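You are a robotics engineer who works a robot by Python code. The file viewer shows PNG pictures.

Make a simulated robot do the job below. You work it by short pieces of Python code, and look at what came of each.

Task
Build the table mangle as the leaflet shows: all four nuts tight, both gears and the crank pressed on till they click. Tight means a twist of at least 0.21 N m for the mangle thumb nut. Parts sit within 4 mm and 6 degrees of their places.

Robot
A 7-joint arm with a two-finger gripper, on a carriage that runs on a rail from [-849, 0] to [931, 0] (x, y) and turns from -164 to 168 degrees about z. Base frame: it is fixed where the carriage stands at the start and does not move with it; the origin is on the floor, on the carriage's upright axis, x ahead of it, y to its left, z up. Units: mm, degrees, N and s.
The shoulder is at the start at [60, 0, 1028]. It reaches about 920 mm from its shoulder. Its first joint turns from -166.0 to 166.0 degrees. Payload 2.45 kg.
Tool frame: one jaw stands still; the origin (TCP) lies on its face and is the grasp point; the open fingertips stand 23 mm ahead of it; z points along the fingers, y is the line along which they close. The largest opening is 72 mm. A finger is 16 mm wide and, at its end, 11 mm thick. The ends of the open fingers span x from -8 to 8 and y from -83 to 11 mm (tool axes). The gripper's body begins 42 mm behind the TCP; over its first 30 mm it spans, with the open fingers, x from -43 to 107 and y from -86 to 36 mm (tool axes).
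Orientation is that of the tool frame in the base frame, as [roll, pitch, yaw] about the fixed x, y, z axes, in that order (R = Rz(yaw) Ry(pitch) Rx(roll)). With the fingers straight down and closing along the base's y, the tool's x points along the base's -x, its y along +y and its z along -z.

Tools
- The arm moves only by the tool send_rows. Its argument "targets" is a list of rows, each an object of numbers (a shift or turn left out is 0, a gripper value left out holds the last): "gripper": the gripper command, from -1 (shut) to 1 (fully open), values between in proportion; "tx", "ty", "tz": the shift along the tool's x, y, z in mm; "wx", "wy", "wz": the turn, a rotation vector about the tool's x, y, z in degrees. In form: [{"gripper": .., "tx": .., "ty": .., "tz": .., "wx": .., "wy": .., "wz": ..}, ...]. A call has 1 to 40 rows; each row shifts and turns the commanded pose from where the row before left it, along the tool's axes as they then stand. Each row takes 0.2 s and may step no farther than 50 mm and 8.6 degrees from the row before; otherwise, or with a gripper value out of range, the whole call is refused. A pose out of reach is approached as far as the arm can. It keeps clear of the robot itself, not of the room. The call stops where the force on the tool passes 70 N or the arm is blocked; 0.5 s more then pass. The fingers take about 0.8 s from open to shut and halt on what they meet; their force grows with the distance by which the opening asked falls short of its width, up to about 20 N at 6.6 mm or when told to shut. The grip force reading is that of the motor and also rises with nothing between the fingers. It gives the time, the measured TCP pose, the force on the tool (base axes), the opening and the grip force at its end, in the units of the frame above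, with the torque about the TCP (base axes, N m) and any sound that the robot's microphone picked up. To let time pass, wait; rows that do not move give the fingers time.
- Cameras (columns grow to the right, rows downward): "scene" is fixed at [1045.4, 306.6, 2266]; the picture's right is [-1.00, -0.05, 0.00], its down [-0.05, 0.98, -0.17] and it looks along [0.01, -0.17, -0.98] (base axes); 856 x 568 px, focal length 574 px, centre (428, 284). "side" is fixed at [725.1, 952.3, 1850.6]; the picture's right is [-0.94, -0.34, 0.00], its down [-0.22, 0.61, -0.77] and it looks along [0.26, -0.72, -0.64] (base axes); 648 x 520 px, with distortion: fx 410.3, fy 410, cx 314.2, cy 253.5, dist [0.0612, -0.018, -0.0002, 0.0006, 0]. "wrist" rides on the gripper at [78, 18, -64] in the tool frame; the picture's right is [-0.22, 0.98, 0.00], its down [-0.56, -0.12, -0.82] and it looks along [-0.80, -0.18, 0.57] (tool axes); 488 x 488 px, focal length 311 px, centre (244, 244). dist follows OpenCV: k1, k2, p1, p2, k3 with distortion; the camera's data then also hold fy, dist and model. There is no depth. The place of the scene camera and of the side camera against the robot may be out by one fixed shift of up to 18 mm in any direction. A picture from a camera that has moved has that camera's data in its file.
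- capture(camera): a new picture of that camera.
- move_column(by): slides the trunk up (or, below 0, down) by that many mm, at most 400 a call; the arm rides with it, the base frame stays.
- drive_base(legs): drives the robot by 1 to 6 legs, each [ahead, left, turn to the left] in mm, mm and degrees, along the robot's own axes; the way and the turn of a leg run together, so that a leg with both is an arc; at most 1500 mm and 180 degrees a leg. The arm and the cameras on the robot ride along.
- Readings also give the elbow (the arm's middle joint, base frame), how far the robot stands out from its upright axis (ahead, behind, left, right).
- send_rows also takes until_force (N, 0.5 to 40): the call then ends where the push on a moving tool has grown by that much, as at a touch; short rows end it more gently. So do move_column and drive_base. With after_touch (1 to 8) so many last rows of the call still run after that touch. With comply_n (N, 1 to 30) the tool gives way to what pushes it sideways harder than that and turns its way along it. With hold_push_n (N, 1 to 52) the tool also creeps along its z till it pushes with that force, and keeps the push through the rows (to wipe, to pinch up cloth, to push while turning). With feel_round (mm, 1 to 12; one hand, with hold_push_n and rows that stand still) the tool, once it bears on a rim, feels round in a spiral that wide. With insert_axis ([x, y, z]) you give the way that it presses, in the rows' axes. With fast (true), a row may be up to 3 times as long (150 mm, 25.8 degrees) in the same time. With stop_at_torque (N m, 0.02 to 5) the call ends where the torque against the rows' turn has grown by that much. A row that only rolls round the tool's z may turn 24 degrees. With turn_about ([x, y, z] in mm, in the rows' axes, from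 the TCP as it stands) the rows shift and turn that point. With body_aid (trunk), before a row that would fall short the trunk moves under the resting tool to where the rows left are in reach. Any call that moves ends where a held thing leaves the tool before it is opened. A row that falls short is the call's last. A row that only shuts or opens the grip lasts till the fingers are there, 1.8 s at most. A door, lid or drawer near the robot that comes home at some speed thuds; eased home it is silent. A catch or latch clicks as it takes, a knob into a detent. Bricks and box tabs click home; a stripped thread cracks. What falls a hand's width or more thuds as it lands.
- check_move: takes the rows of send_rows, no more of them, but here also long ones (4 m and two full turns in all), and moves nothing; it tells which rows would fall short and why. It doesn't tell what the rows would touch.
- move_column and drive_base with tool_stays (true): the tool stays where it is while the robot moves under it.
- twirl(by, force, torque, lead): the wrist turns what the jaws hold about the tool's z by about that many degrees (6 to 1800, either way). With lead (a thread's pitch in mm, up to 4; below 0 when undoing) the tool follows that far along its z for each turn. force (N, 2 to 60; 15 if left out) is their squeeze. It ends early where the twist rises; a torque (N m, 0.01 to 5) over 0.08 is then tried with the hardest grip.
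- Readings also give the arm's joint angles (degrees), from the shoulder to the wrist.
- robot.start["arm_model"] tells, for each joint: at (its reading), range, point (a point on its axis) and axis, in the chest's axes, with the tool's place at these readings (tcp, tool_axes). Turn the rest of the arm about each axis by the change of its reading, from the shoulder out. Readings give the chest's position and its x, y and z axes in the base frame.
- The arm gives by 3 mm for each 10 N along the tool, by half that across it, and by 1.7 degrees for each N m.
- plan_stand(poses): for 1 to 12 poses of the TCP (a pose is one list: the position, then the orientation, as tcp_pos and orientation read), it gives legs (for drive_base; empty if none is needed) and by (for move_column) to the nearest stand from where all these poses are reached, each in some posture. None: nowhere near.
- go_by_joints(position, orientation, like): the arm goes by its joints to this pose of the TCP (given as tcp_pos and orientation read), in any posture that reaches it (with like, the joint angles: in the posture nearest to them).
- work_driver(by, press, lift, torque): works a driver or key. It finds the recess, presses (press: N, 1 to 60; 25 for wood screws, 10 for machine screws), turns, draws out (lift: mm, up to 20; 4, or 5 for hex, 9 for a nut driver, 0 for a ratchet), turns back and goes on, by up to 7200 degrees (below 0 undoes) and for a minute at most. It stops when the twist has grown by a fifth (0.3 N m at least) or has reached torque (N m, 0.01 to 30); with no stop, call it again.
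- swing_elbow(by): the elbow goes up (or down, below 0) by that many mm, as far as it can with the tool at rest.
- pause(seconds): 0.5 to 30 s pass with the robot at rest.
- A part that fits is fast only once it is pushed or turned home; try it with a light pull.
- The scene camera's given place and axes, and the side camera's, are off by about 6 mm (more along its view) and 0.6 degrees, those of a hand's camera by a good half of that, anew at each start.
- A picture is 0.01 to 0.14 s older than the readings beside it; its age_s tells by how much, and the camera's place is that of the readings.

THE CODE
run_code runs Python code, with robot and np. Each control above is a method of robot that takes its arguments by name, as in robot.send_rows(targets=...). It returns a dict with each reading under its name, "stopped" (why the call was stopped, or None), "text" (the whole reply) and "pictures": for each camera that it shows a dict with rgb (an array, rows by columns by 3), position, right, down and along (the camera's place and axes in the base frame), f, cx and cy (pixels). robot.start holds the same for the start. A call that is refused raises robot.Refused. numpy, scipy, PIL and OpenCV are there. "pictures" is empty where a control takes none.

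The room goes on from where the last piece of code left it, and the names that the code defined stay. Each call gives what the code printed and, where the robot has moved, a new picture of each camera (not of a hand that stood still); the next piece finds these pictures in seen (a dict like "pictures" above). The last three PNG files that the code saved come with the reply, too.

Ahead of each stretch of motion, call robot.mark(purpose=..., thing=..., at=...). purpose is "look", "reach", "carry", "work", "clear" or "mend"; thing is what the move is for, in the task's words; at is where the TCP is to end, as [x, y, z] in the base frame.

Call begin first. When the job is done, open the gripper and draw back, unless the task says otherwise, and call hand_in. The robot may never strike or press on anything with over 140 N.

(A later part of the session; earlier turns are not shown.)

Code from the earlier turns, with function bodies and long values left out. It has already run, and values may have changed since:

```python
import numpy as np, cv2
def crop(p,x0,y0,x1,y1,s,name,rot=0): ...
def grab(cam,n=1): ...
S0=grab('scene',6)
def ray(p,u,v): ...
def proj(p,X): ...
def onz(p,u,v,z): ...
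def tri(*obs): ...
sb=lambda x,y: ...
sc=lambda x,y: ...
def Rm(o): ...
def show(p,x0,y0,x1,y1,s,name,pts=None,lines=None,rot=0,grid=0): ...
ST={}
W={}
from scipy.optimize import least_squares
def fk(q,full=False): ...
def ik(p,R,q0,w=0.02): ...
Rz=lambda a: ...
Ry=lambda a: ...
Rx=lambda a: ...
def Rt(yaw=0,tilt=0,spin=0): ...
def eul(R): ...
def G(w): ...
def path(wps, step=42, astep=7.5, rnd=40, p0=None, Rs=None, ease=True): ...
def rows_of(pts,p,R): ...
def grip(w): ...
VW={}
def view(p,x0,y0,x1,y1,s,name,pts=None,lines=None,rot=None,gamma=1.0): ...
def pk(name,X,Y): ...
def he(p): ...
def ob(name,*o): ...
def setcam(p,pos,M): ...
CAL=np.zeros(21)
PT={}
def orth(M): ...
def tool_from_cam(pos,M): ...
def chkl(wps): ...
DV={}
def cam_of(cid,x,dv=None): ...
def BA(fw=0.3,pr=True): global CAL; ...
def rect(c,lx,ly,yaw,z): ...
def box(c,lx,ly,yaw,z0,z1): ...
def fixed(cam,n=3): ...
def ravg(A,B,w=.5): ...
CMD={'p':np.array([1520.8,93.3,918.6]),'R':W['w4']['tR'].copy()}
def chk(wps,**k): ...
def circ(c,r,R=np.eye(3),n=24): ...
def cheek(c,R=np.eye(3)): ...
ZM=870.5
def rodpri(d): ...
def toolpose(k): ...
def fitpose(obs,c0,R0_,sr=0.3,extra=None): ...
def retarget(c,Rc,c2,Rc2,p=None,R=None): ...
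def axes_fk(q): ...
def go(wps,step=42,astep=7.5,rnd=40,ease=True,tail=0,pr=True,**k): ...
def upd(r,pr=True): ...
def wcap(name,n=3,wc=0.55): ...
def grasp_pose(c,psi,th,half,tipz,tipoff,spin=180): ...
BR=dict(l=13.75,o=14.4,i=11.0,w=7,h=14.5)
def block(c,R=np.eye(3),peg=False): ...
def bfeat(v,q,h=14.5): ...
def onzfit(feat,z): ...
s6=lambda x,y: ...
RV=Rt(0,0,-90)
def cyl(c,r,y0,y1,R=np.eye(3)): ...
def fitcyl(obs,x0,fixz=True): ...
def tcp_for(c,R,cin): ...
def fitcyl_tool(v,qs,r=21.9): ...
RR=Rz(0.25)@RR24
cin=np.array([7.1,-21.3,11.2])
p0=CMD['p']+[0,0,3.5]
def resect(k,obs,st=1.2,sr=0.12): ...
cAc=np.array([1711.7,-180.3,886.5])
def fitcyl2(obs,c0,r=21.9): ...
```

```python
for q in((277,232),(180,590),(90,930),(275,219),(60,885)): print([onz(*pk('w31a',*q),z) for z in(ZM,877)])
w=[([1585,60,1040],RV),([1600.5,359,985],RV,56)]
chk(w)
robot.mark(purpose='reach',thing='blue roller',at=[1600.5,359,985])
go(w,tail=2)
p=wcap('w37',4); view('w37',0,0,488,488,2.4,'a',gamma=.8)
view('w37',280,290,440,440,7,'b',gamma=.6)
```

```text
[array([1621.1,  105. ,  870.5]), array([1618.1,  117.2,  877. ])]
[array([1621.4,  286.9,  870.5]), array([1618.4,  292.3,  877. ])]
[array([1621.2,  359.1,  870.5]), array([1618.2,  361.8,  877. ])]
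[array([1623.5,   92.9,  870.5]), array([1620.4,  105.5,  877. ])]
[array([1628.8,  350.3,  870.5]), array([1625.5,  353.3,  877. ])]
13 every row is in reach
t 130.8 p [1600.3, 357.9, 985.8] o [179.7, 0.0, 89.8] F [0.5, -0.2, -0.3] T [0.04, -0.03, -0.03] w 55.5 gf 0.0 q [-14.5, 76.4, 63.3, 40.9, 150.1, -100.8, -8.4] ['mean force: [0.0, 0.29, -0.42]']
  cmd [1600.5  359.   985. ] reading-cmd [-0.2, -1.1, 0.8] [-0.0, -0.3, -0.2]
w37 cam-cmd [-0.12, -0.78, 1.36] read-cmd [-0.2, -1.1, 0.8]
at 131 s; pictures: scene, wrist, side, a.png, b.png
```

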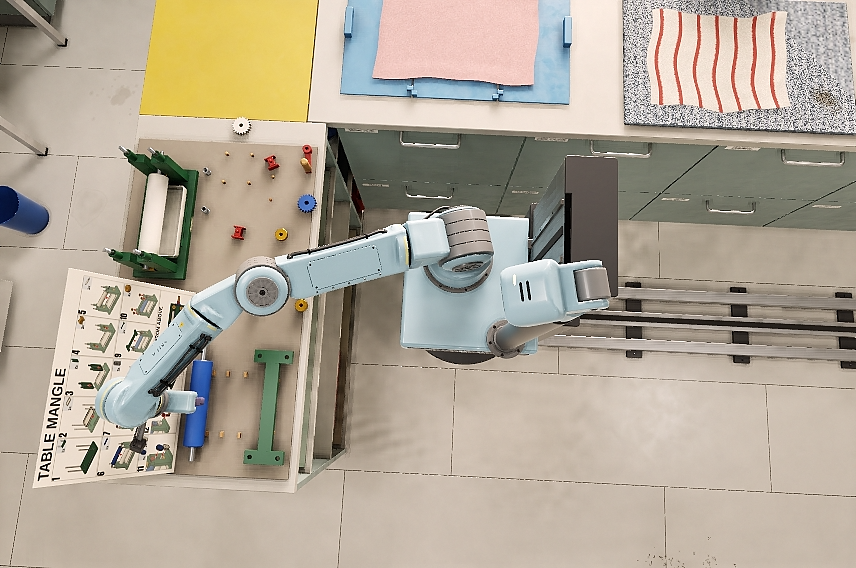

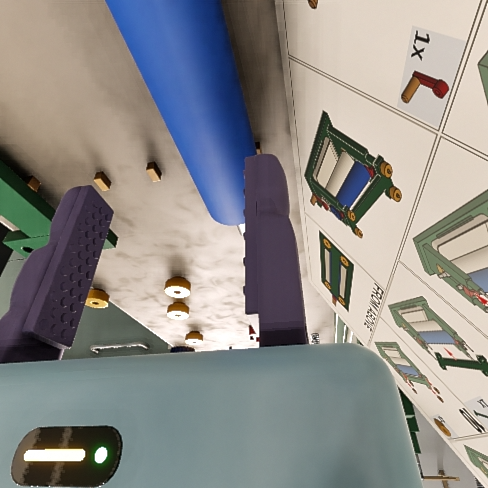

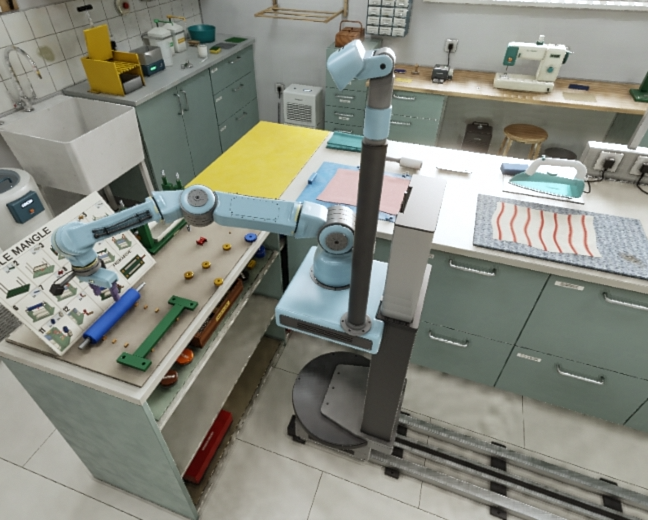

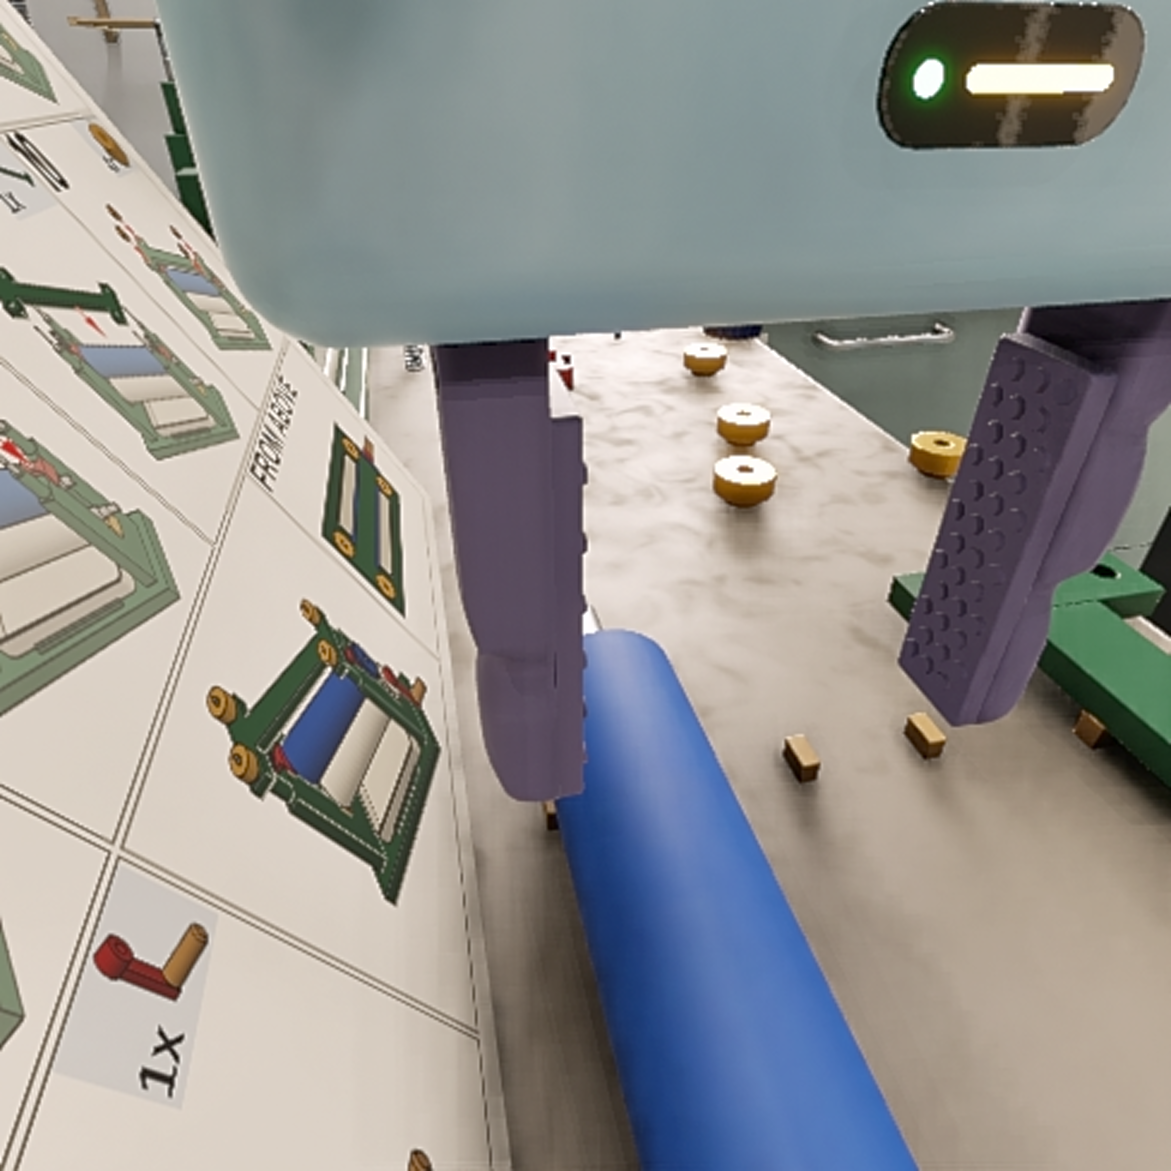

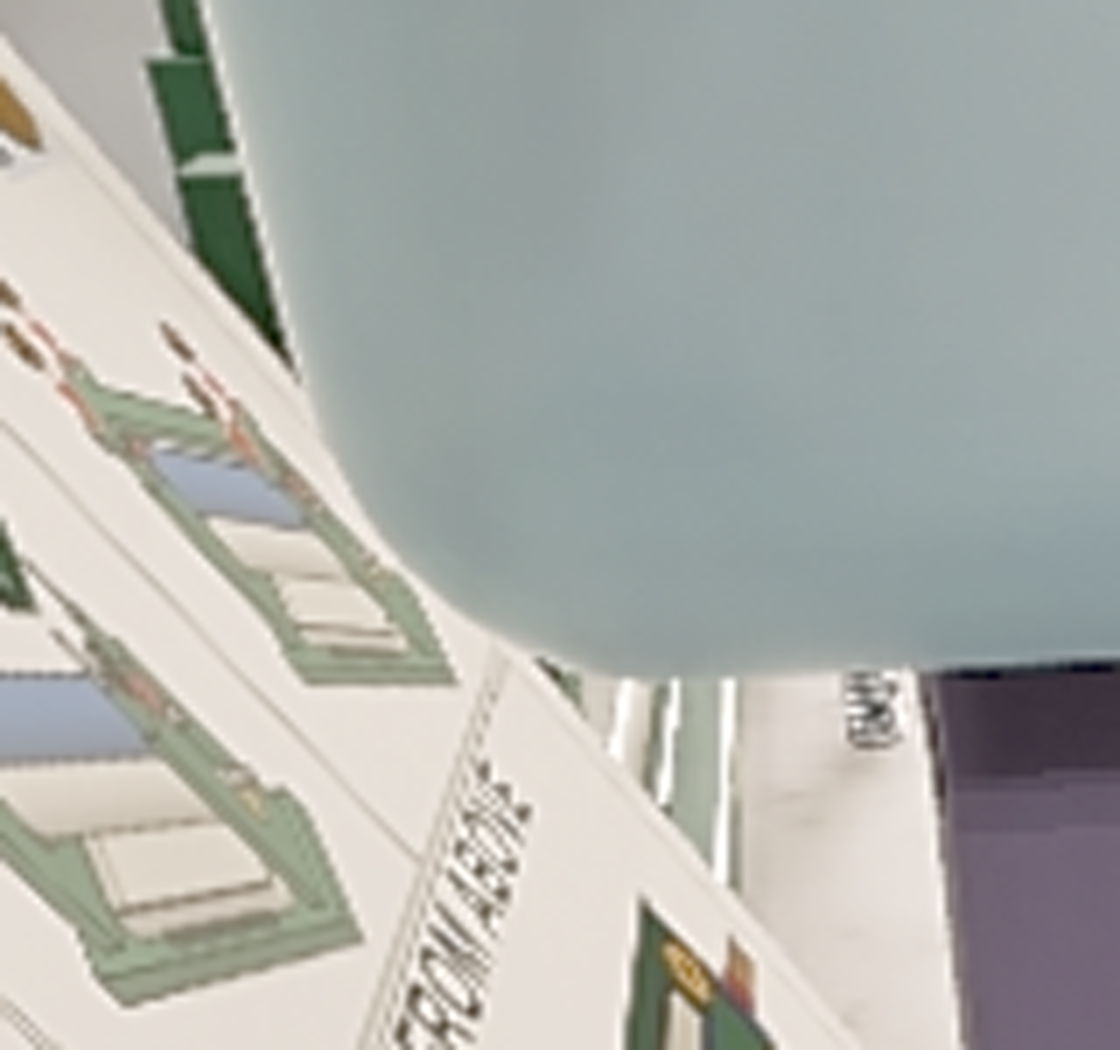

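```python
VW['w37a']=VW['a']
fc=fitcyl([pk('a',*q) for q in((637,1165),(560,820),(917,1165),(680,675))],1576); print(fc)
xb=fc[0][0]
assert abs(xb-1575.9)<1.5
robot.mark(purpose='reach',thing='blue roller',at=[1598,359,903.5])
go([([1601,359,930],RV,56)],step=30)
r=go([([1601,359,903.5],RV,56)],step=6,until_force=4,ease=False)
if not r['stopped']:
    go([([1598,359,903.5],RV,49)])
    r=grip(0)
    assert r['width']>40
    cin=np.array([7.1,-21.3,11.2])
    robot.mark(purpose='carry',thing='blue roller',at=tcp_for([1711,-64.4,1026],RR,cin).tolist())
    w=[(CMD['p']+[-6,0,70],RV),(tcp_for([1570,-50,1090],RR,cin),RR),(tcp_for([1620,-64.4,1097],RR,cin),RR),(tcp_for([1711,-64.4,1097],RR,cin),RR),(tcp_for([1711,-64.4,1026],RR,cin),RR)]
    go(w,rnd=16,step=36,tail=2)
    p=wcap('w38',3); view('w38',0,0,488,360,2.6,'a',gamma=.9,lines=cheek([1711.7,-180.3,886.5]))
    c=CMD['p']+RR@cin; Sx=fixed('scene'); L=cyl(c,22,-97,97)+cyl(c,6.5,97,131)
    view(Sx,90,200,190,290,10,'b',lines=L)
```

```text
([1575.24, 892.45, 21.95, -0.49], [0.16, -0.16, 0.1, -0.1, 0.0])
t 131.9 p [1600.5, 358.2, 931.0] o [179.6, 0.0, 89.8] F [0.2, -0.3, 0.0] T [-0.02, -0.03, 0.02] w 55.5 gf 0.0 q [-14.3, 80.4, 62.1, 41.9, 145.9, -94.8, -10.3] []
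  cmd [1601.  359.  930.] reading-cmd [-0.5, -0.8, 1.0] [-0.0, -0.4, -0.2]
t 133.4 p [1600.0, 359.2, 903.5] o [179.6, 0.0, 89.8] F [0.3, -0.1, -0.7] T [0.01, -0.01, 0.02] w 55.5 gf 0.1 q [-14.2, 83.0, 63.7, 41.9, 142.4, -93.4, -10.4] []
  cmd [1601.   359.   903.5] reading-cmd [-1.0, 0.2, 0.0] [-0.0, -0.4, -0.2]
t 134.0 p [1598.7, 359.0, 904.1] o [179.6, 0.0, 89.8] F [1.2, 0.5, -0.7] T [0.0, 0.01, 0.0] w 48.6 gf 0.0 q [-13.7, 82.6, 63.5, 43.5, 142.2, -92.8, -9.7] []
  cmd [1598.   359.   903.5] reading-cmd [0.7, 0.0, 0.6] [-0.0, -0.4, -0.2]
t 135.1 p [1597.3, 359.5, 904.3] o [-179.8, 0.0, 90.0] F [-5.7, -3.0, -0.7] T [0.03, 0.09, -0.05] w 43.6 gf 20.3 q [-13.8, 82.8, 63.7, 43.2, 142.7, -93.3, -9.8] ['mean force: [-3.78, -1.3, 0.23]']
t 140.6 p [1726.8, -71.8, 1044.3] o [156.0, -0.1, 90.1] F [-0.2, 0.8, -5.4] T [-0.03, -0.1, -0.02] w 43.6 gf 19.6 q [31.3, 74.0, 77.0, 58.5, 121.9, -77.8, -41.2] ['mean force: [-0.08, 0.12, -5.46]']
  cmd [1725.9  -71.4 1044.9] reading-cmd [0.87, -0.37, -0.6] [0.1, 0.0, -0.15]
w38 cam-cmd [0.1, -0.16, -0.55] read-cmd [0.87, -0.37, -0.6]
at 141 s; pictures: scene, wrist, side, a.png, b.png
```

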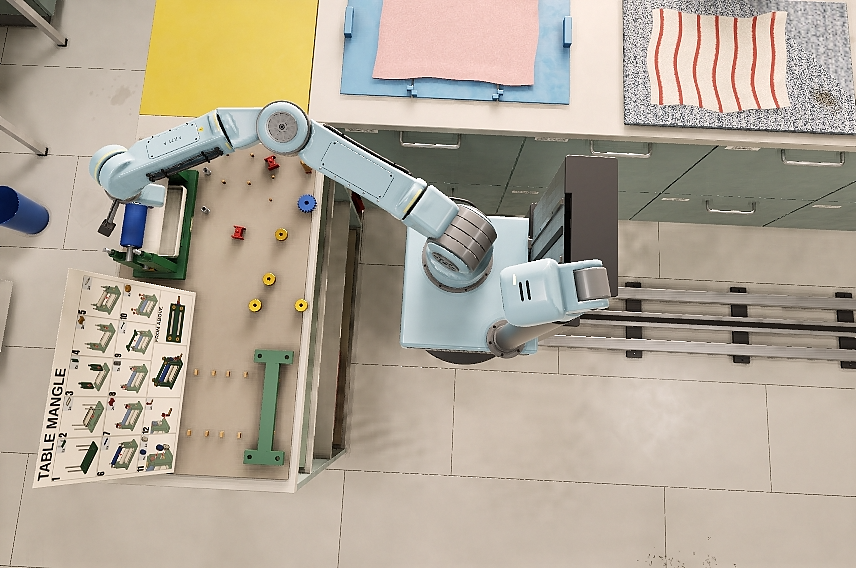

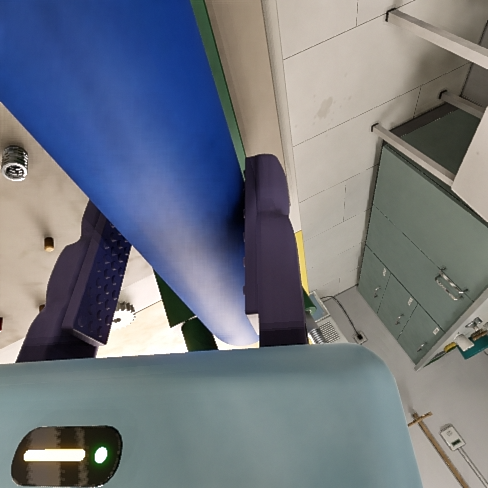

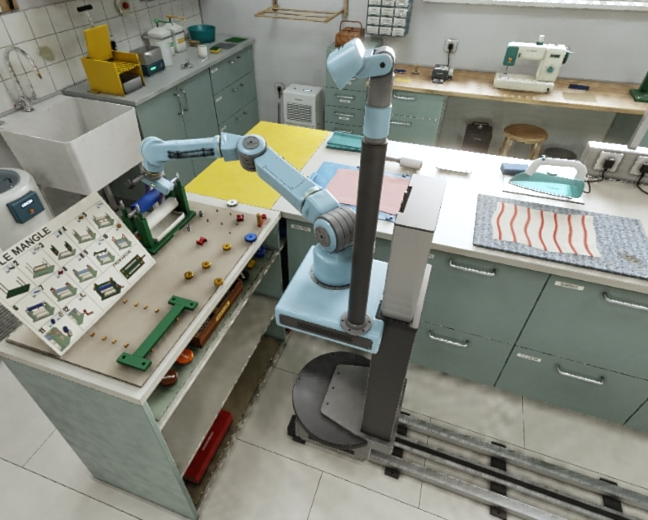

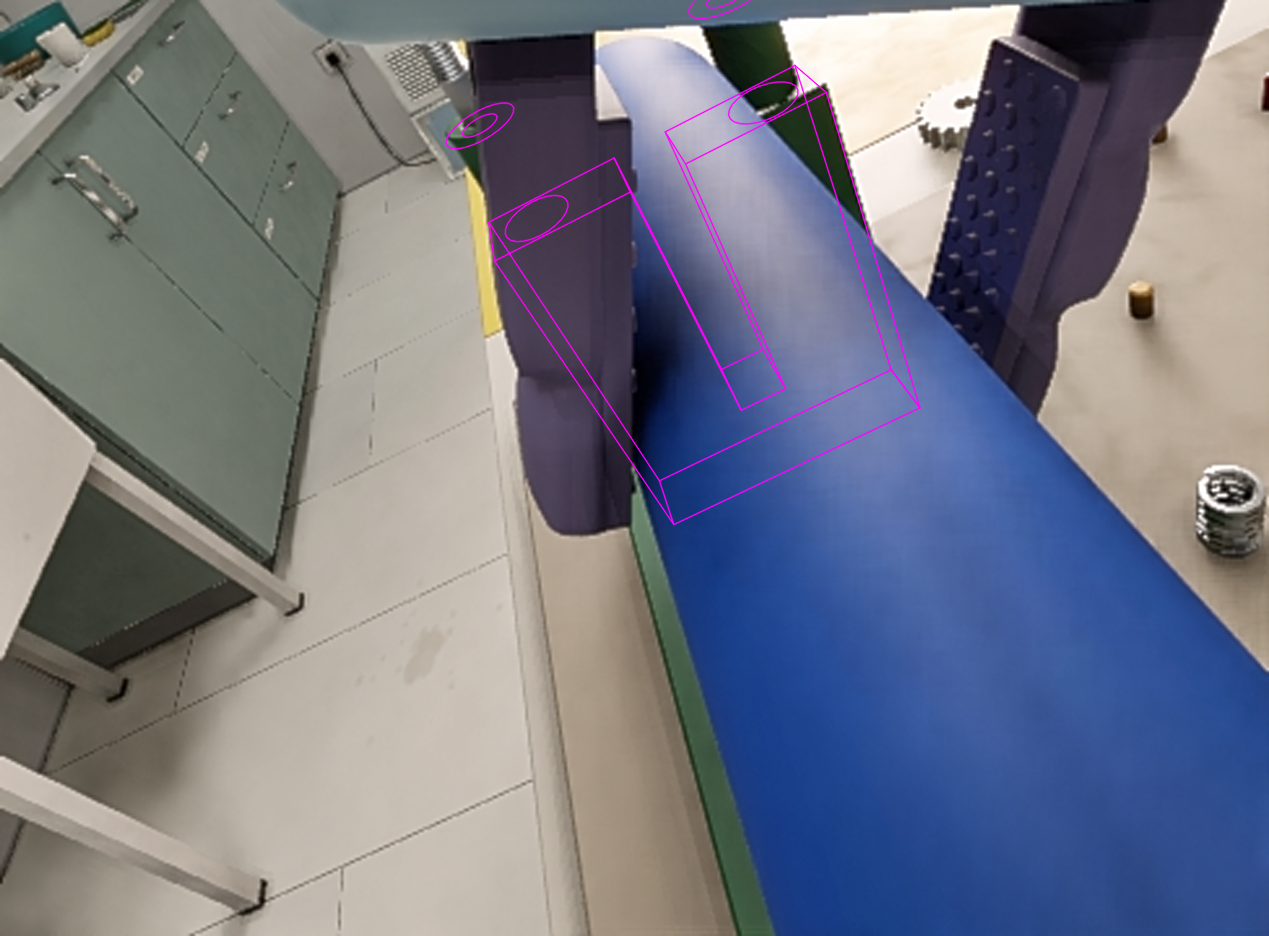

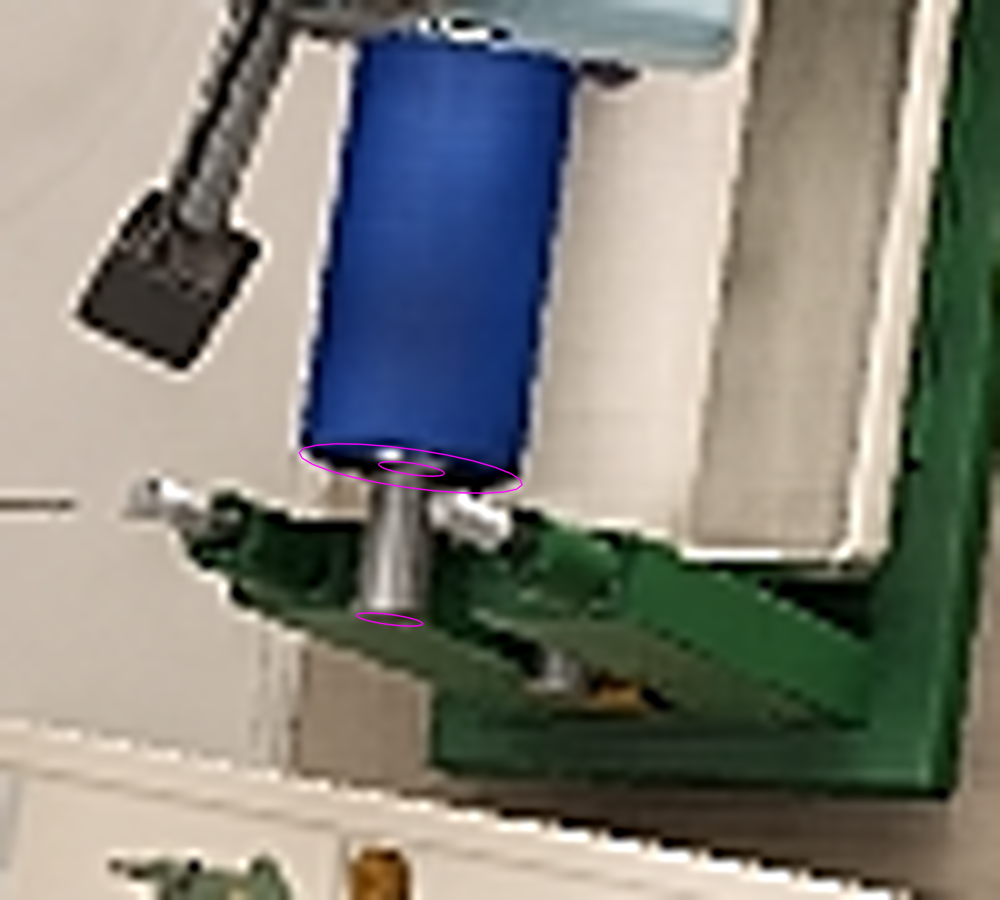

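```python
robot.mark(purpose='carry',thing='blue roller',at=tcp_for([1711,-64.5,991],RR,cin).tolist())
r=go([(tcp_for([1711,-64.5,1020],RR,cin),RR),(tcp_for([1711,-64.5,986],RR,cin),RR)],step=4,until_force=4.5,ease=False,rnd=0)
c=CMD['p']+RR@cin; print(c)
if c[2]<995:
    robot.mark(purpose='clear',thing='blue roller',at=[1640,-55,1060])
    p0=CMD['p']+[0,0,-0.5]
    go([(p0,RR,54)],tail=1)
    go([(p0+RR[:,1]*3,RR),(p0+RR[:,1]*3-RR[:,2]*45,RR),([1620,-55,1065],Rt(0,14,-90))],rnd=15,step=30,tail=2)
p=wcap('w39',4); view('w39',0,0,488,360,2.6,'a',gamma=.7)
```

```text
t 143.5 p [1725.9, -71.6, 1010.4] o [156.0, 0.0, 90.2] F [-0.4, 0.2, -4.0] T [-0.06, -0.09, 0.0] w 43.6 gf 20.1 q [31.8, 76.0, 75.2, 60.7, 118.9, -74.1, -40.6] ["stopped in row 11: the force on the tool changed by as much as was asked; the commanded pose now lies on the row's line, as far along as the tool got"]
  cmd [1725.9  -71.5 1010.4] reading-cmd [-0.03, -0.07, 0.0] [0.0, -0.0, -0.05]
[1711.   -64.5  991.5]
t 144.8 p [1726.1, -71.0, 1008.5] o [156.0, 0.0, 90.1] F [0.9, 0.3, -0.2] T [0.02, -0.07, -0.01] w 53.6 gf 0.2 q [31.8, 76.1, 75.1, 60.6, 118.8, -74.0, -40.6] []
  cmd [1725.9  -71.5 1009.9] reading-cmd [0.17, 0.53, -1.4] [0.0, -0.0, -0.15]
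t 146.6 p [1619.0, -54.0, 1063.0] o [165.8, 0.2, 90.1] F [0.1, -1.0, -0.3] T [0.01, 0.0, -0.02] w 53.6 gf 0.2 q [40.6, 64.4, 75.8, 82.1, 132.5, -82.3, -28.6] ['mean force: [-0.57, -0.03, -0.22]']
  cmd [1620.  -55. 1065.] reading-cmd [-1.0, 1.0, -2.0] [-0.2, -0.2, 0.1]
w39 cam-cmd [-1.29, 0.02, -1.66] read-cmd [-1.0, 1.0, -2.0]
at 147 s; pictures: scene, wrist, side, a.png
```

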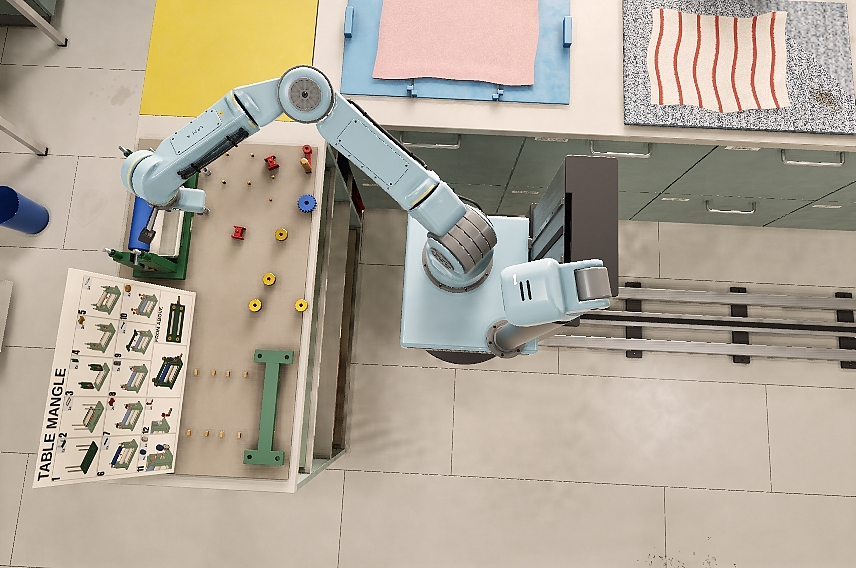

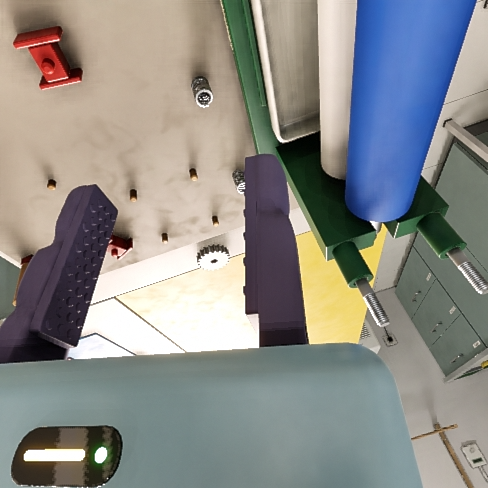

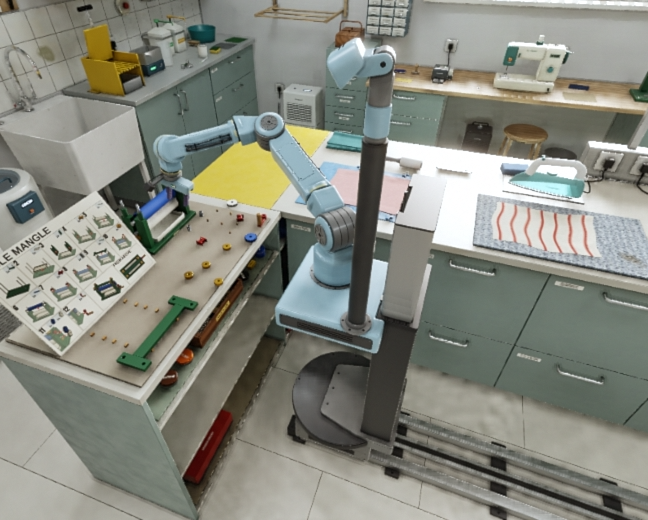

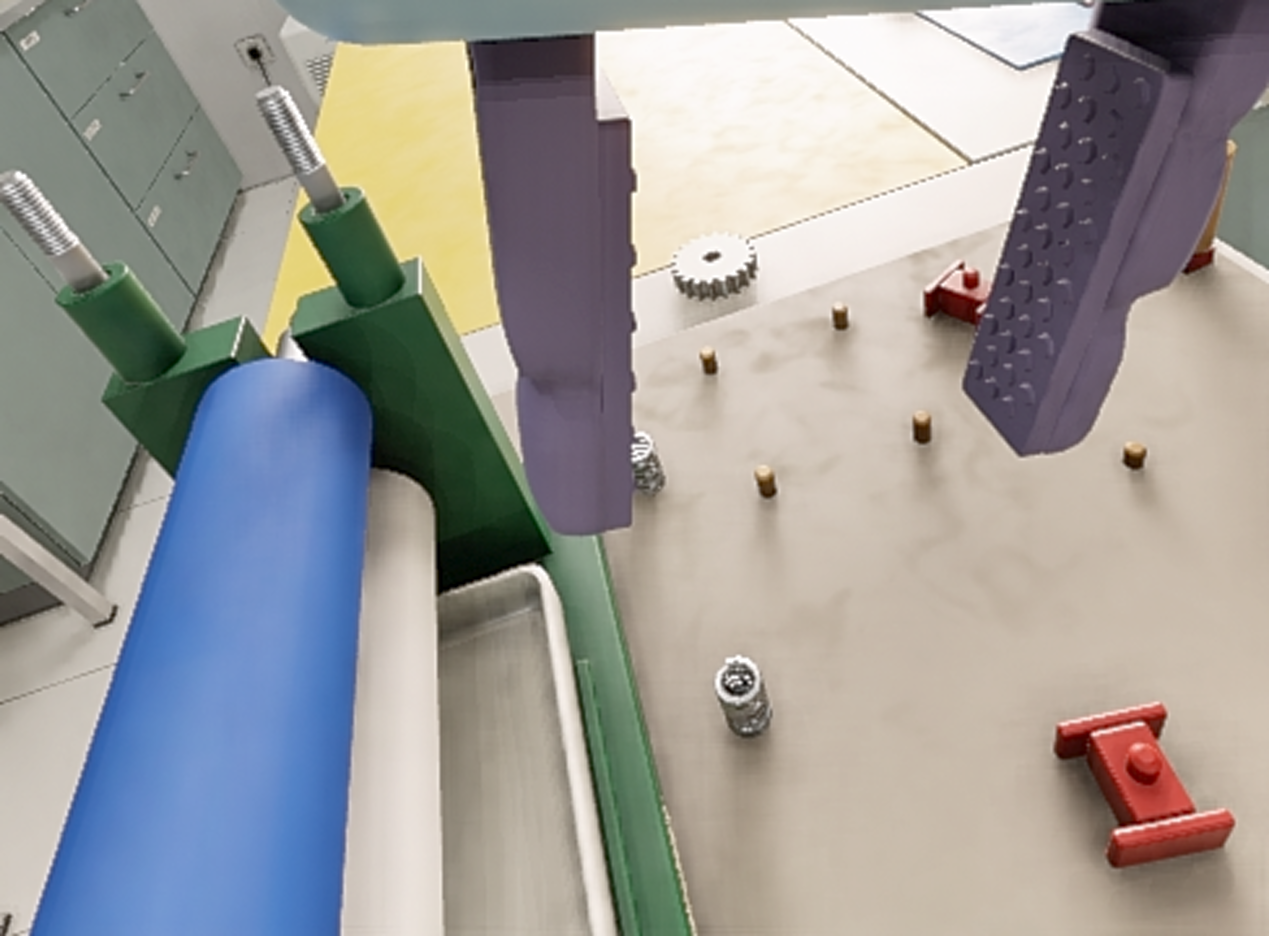

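```python
VW['w39a']=VW['a']
T0=np.array(robot.start['tcp_pos']);R00=Rm(robot.start['orientation'])
def tbox(T,R,x0,x1,y0,y1,z0,z1):
    c=[[T+R@np.array([x,y,z]) for x,y in((x0,y0),(x1,y0),(x1,y1),(x0,y1),(x0,y0))] for z in(z0,z1)]
    return c+[[a,b] for a,b in zip(c[0][:4],c[1][:4])]
L=tbox(T0,R00,-43,-20,-22,5,-75,-45)+tbox(T0,R00,-19,19,-86,36,-75,-42)+tbox(T0,R00,-8,8,0,11,-42,23)+tbox(T0,R00,-8,8,-83,-72,-42,23)
view(S0,745,50,856,135,10,'a',lines=L)
view('w39',0,15,100,100,10,'b')
view('w15',185,245,260,330,10,'c',rot=0)
```

```text
at 147 s; pictures: a.png, b.png, c.png
```

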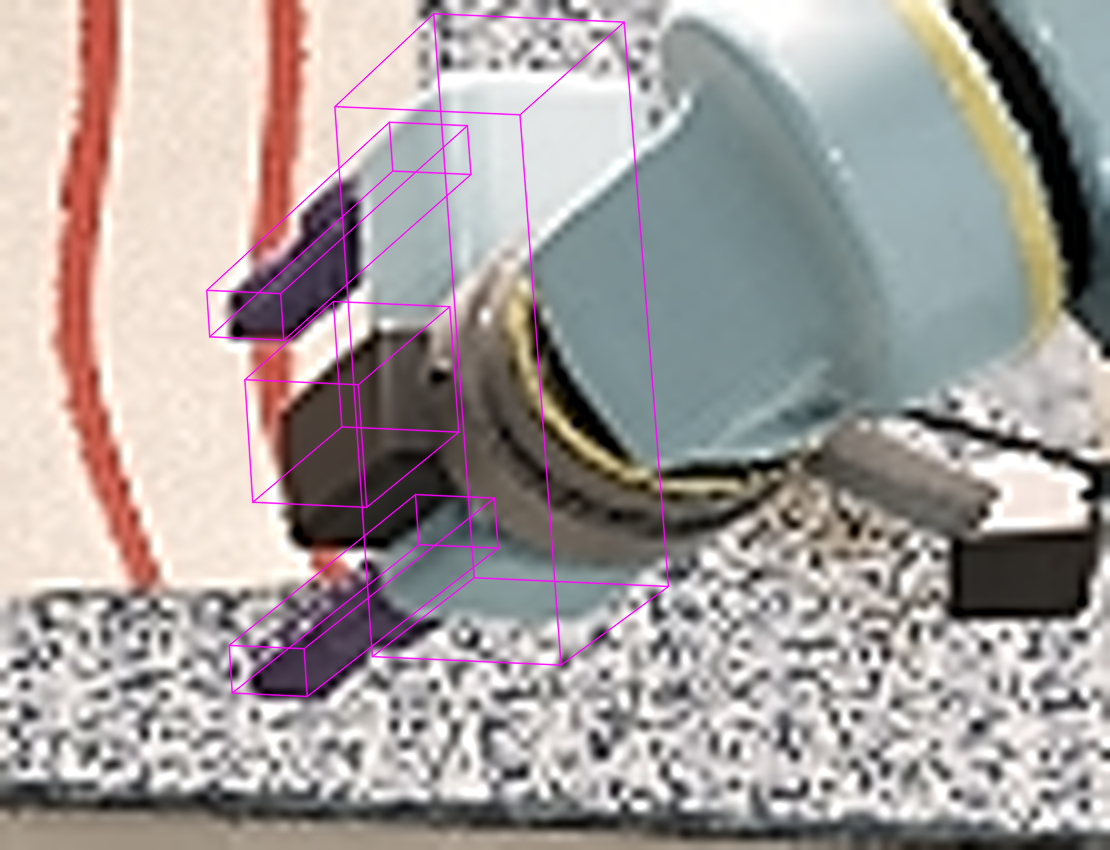

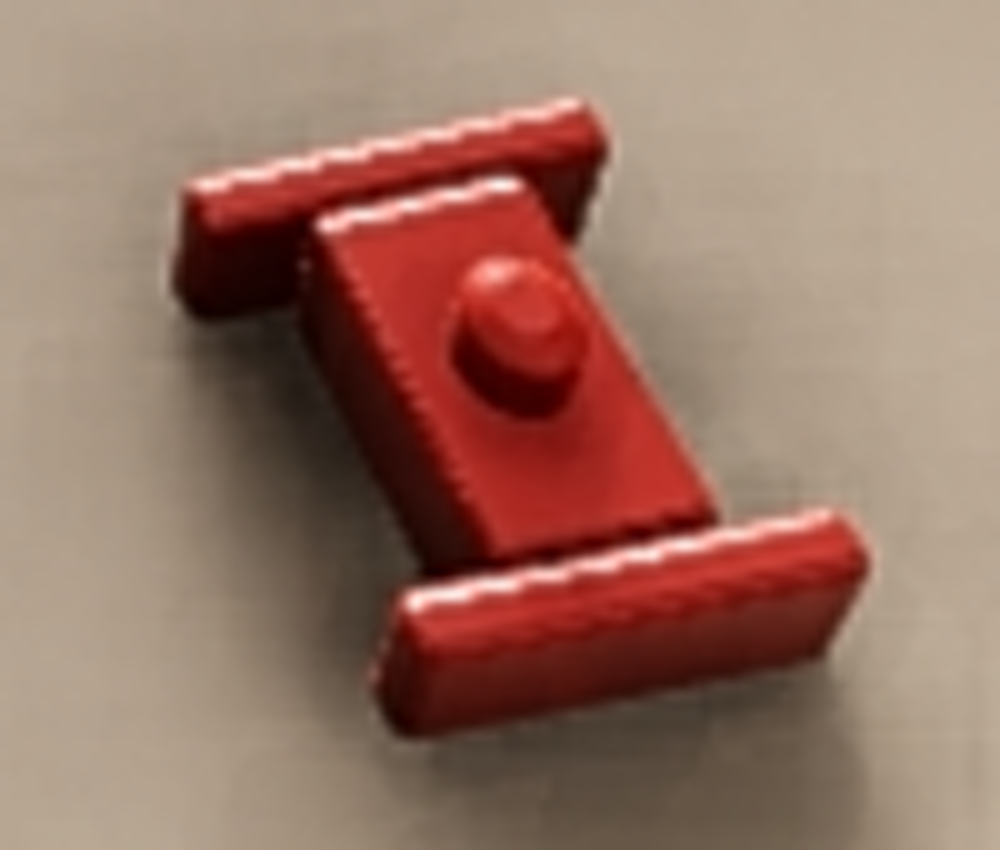

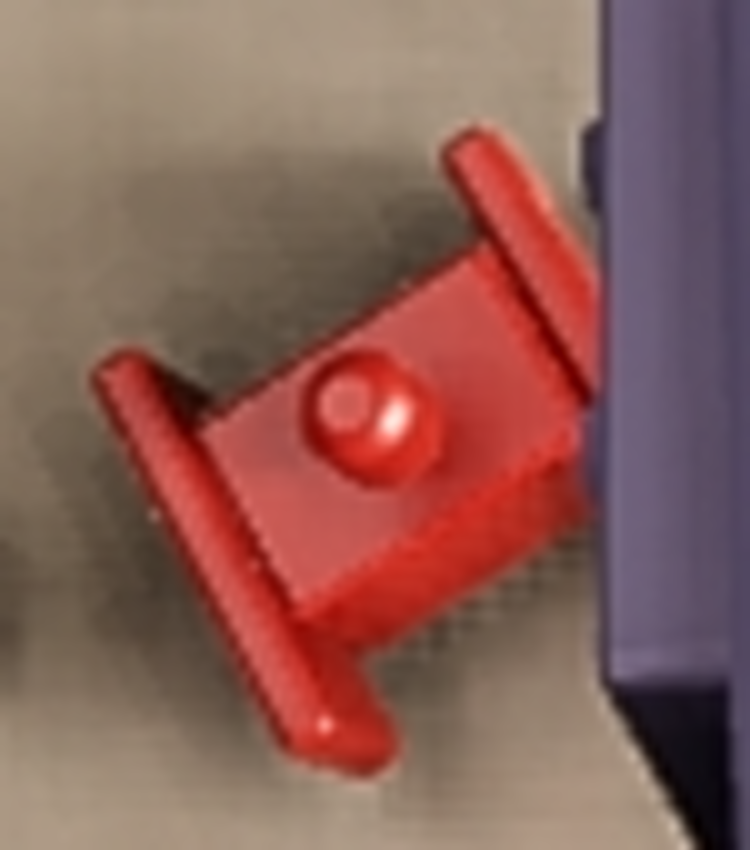

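```python
ob('spring1',pk('w39a',739,682)); ob('red1peg',pk('b',528,306)); ob('pin1',pk('w39a',1136,450)); ob('whitegear',pk('w39a',712,257)); ob('r_n-',pk('w39a',271,93)); ob('r_f-',pk('w39a',10,178)); ob('red2peg',pk('w39a',973,271),pk('c',343,403))
ob('whitegear',(W['w15'],366.3,144.3)); ob('pin2',(W['w15'],174.7,304)); ob('spring1',(W['w15'],59.3,121))
ob('R1a',pk('b',198,207),pk('w1b',264,725)); ob('R1b',pk('b',590,122),pk('w1b',241,852)); ob('R1c',pk('b',415,625),pk('w1b',133,694)); ob('R1d',pk('b',846,538),pk('w1b',105,817))
VW['w8b']=(W['w8'],310,0,488,290,4.2,0)
ob('R2a',pk('c',119,367),pk('w8b',37,1020)); ob('R2b',pk('c',308,735),pk('w8b',128,1165)); ob('R2c',pk('c',468,143),pk('w8b',174,932)); ob('R2d',pk('w8b',276,1066),pk('w0b',1040,905))
ob('R2a',pk('w0b',886,886)); ob('R2b',pk('w0b',936,972)); ob('R2c',pk('w0b',986,822))
BA(pr=['R1a','R1b','R1c','R1d','R2a','R2b','R2c','R2d','red1peg','red2peg','spring1','spring2','whitegear','handle','crankhub','bluegear'])
def bpose(k):
    a,b,c,d=[PT[k+s] for s in 'abcd']; u=(a-b+c-d); v=(a+b-c-d)
    return (a+b+c+d)/4,np.degrees(np.arctan2(u[1],u[0])),np.degrees(np.arctan2(v[1],v[0]))
print(bpose('R1'),bpose('R2'))
def GB(w): return {'fix':([-8,0,-42],[8,14,23]),'mov':([-8,-w-16,-42],[8,-w,23]),'body':([-20,-86,-80],[20,36,-42]),'motor':([-43,-15,-80],[-20,15,-42]),'ring':([-38,-38,-130],[38,38,-76]),'cam':([68,1,-95],[107,38,-50])}
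def clearance(p,R,w,obs,skip=()):
    out={}
    for nm,X in obs.items():
        Q=(np.atleast_2d(X)-p)@R
        ds={k:np.linalg.norm(np.maximum(np.maximum(np.array(a)-Q,Q-np.array(b)),0),axis=1).min() for k,(a,b) in GB(w).items() if k not in skip}
        ds['wrist']=np.linalg.norm(Q-[0,0,-182],axis=1).min()-57
        k=min(ds,key=ds.get); out[nm]=(k,round(float(ds[k]),1))
    return out
def vcyl(x,y,r,z0,z1): return np.array([q for z in np.linspace(z0,z1,max(2,int((z1-z0)/2)+1)) for q in circ((x,y,z),r,n=16)]+[[x,y,z1]])
def ycyl(x,z,r,y0,y1): return np.array([[x+r*np.cos(a),y,z+r*np.sin(a)] for y in np.linspace(y0,y1,int((y1-y0)/2)+2) for a in np.linspace(0,2*np.pi,72)])
MAT={'handle':vcyl(*PT['handle'][:2],8.5,ZM,928.5),'nut1':vcyl(*PT['nut1'][:2],16,ZM,886),'pin2':vcyl(*PT['pin2'][:2],3,ZM,877),'pinB':vcyl(1519,-255.4,3.5,ZM,884),'pinA':vcyl(1518.5,-180.3,3.5,ZM,884)}
def top(xc,yc): return {'rodn':vcyl(xc-32,yc,4,1036,1069.5),'rodf':vcyl(xc+32,yc,4,1036,1069.5),'postn':vcyl(xc-32,yc,9,1008,1037),'postf':vcyl(xc+32,yc,9,1008,1037)}
c2,a2,_=bpose('R2')
for th in (26,30,34,40):
    t=np.radians(th); off=-11+8*np.cos(t); dz=-7.5+8*np.sin(t)
    print(th,'pick',clearance(*grasp_pose(c2,a2,th,17.5,885+dz,off),42,MAT))
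    print('   place',clearance(*grasp_pose([1711.5,-180.3],0,th,14.4,1017.5+dz,off),29,{**top(1711.5,-180.3),'roller':ycyl(1711.3,990,22,-161.5,-100)}))
```

```text
r_f- [1743.  -180.2 1069.1] {'side': [-1.0, -0.6]}
rb_n+ [1678.8   50.5  887.2] {'side': [0.7, 1.0]}
bluegear [1368.1 -134.   882.1] {}
spring1 [1618.  -101.8  891.6] {}
handle [1372.6 -223.3  927.5] {}
red1peg [1529.4  -50.9  891.1] {'w0': [-1.0, 0.2], 'w9': [-1.1, -0.7]}
crankhub [1379.1 -275.   886.7] {}
spring2 [1625.7 -202.5  892.4] {}
br1_b [1564.7  -81.3  884.7] {'w3': [0.6, 1.2], 'w7': [-0.1, -1.0]}
cB_sh_n+ [1507.1 -245.5  990.6] {'w0': [-0.1, -1.5]}
red2peg [1465.5 -235.9  893.2] {}
whitegear [1557.3 -336.3  872.6] {}
R1a [1541.7  -64.8  883.8] {}
R1b [1515.6  -61.3  885. ] {}
R1c [1544.8  -39.2  884.1] {}
R1d [1518.8  -35.9  884.7] {}
R2a [1471.5 -218.9  883.9] {}
R2b [1448.  -229.7  880.7] {'w8': [-0.2, -1.1]}
R2c [1483.1 -242.   884.7] {}
R2d [1460.7 -254.1  879.9] {}
cal [-3.52, -1.61, 4.31, 0.24, -0.27, 0.03] sd [0.32, 0.3, 0.39, 0.05, 0.05, 0.06] cost 122.5 283
(array([1530.2,  -50.3,  884.4]), np.float64(-7.50447077456328), np.float64(-97.07842019141268)) (array([1465.8, -236.2,  882.3]), np.float64(26.41107085199494), np.float64(117.07357665953212))
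26 pick {'handle': ('body', 18.0), 'nut1': ('body', 131.8), 'pin2': ('mov', 8.8), 'pinB': ('fix', 33.5), 'pinA': ('mov', 65.1)}
   place {'rodn': ('body', 0.6), 'rodf': ('fix', 33.3), 'postn': ('fix', 7.3), 'postf': ('fix', 23.1), 'roller': ('mov', 0.7)}
30 pick {'handle': ('body', 13.0), 'nut1': ('body', 133.7), 'pin2': ('mov', 9.9), 'pinB': ('fix', 34.0), 'pinA': ('mov', 65.7)}
   place {'rodn': ('body', 1.0), 'rodf': ('fix', 33.6), 'postn': ('fix', 6.3), 'postf': ('fix', 23.5), 'roller': ('mov', 0.8)}
34 pick {'handle': ('body', 7.8), 'nut1': ('body', 135.5), 'pin2': ('mov', 11.0), 'pinB': ('fix', 34.6), 'pinA': ('mov', 66.3)}
   place {'rodn': ('body', 1.7), 'rodf': ('fix', 33.7), 'postn': ('fix', 5.9), 'postf': ('fix', 24.1), 'roller': ('mov', 0.8)}
40 pick {'handle': ('body', 0.0), 'nut1': ('mov', 136.8), 'pin2': ('mov', 12.5), 'pinB': ('fix', 35.7), 'pinA': ('mov', 67.4)}
   place {'rodn': ('body', 3.4), 'rodf': ('fix', 33.8), 'postn': ('fix', 5.4), 'postf': ('fix', 25.0), 'roller': ('mov', 0.9)}
at 147 s; pictures: none, as the robot has not moved
```

```python
def red_grasp(c,psi,th,half,ztop):
    t=np.radians(th); return grasp_pose(c,psi,th,half,ztop-7.5+8*np.sin(t),-11+8*np.cos(t))
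c1=np.array([1530.2,-50.3]); pG,RG=red_grasp(c1,-7.3,38,17.6,884.6)
w=[([1550,-60,1030],Rt(0,25,-135),42),(pG+[0,0,40],RG)]
chk(w)
robot.mark(purpose='reach',thing='red block',at=(pG+[0,0,40]).tolist())
go(w,tail=2); print(ST['r']['elbow'])
BR['h']=14.1
p=wcap('w40',4); view('w40',150,100,330,280,6,'a',rot=0,gamma=.8,lines=block([*c1,ZM],Rz(-7.3),True))
```

```text
16 every row is in reach
t 150.3 p [1507.8, -64.3, 938.7] o [-179.9, -38.1, -7.5] F [-0.1, -0.5, -0.8] T [-0.01, 0.0, 0.03] w 41.9 gf 0.2 q [51.5, 64.5, 62.8, 124.8, 66.4, -60.4, 117.9] ['mean force: [0.2, 0.36, -0.11]']
  cmd [1509.3  -65.4  940.1] reading-cmd [-1.46, 1.06, -1.45] [0.07, -0.11, -0.14]
[1249.0, -277.0, 1267.4]
w40 cam-cmd [-0.68, 1.57, -0.05] read-cmd [-1.46, 1.06, -1.45]
at 150 s; pictures: scene, wrist, side, a.png
```

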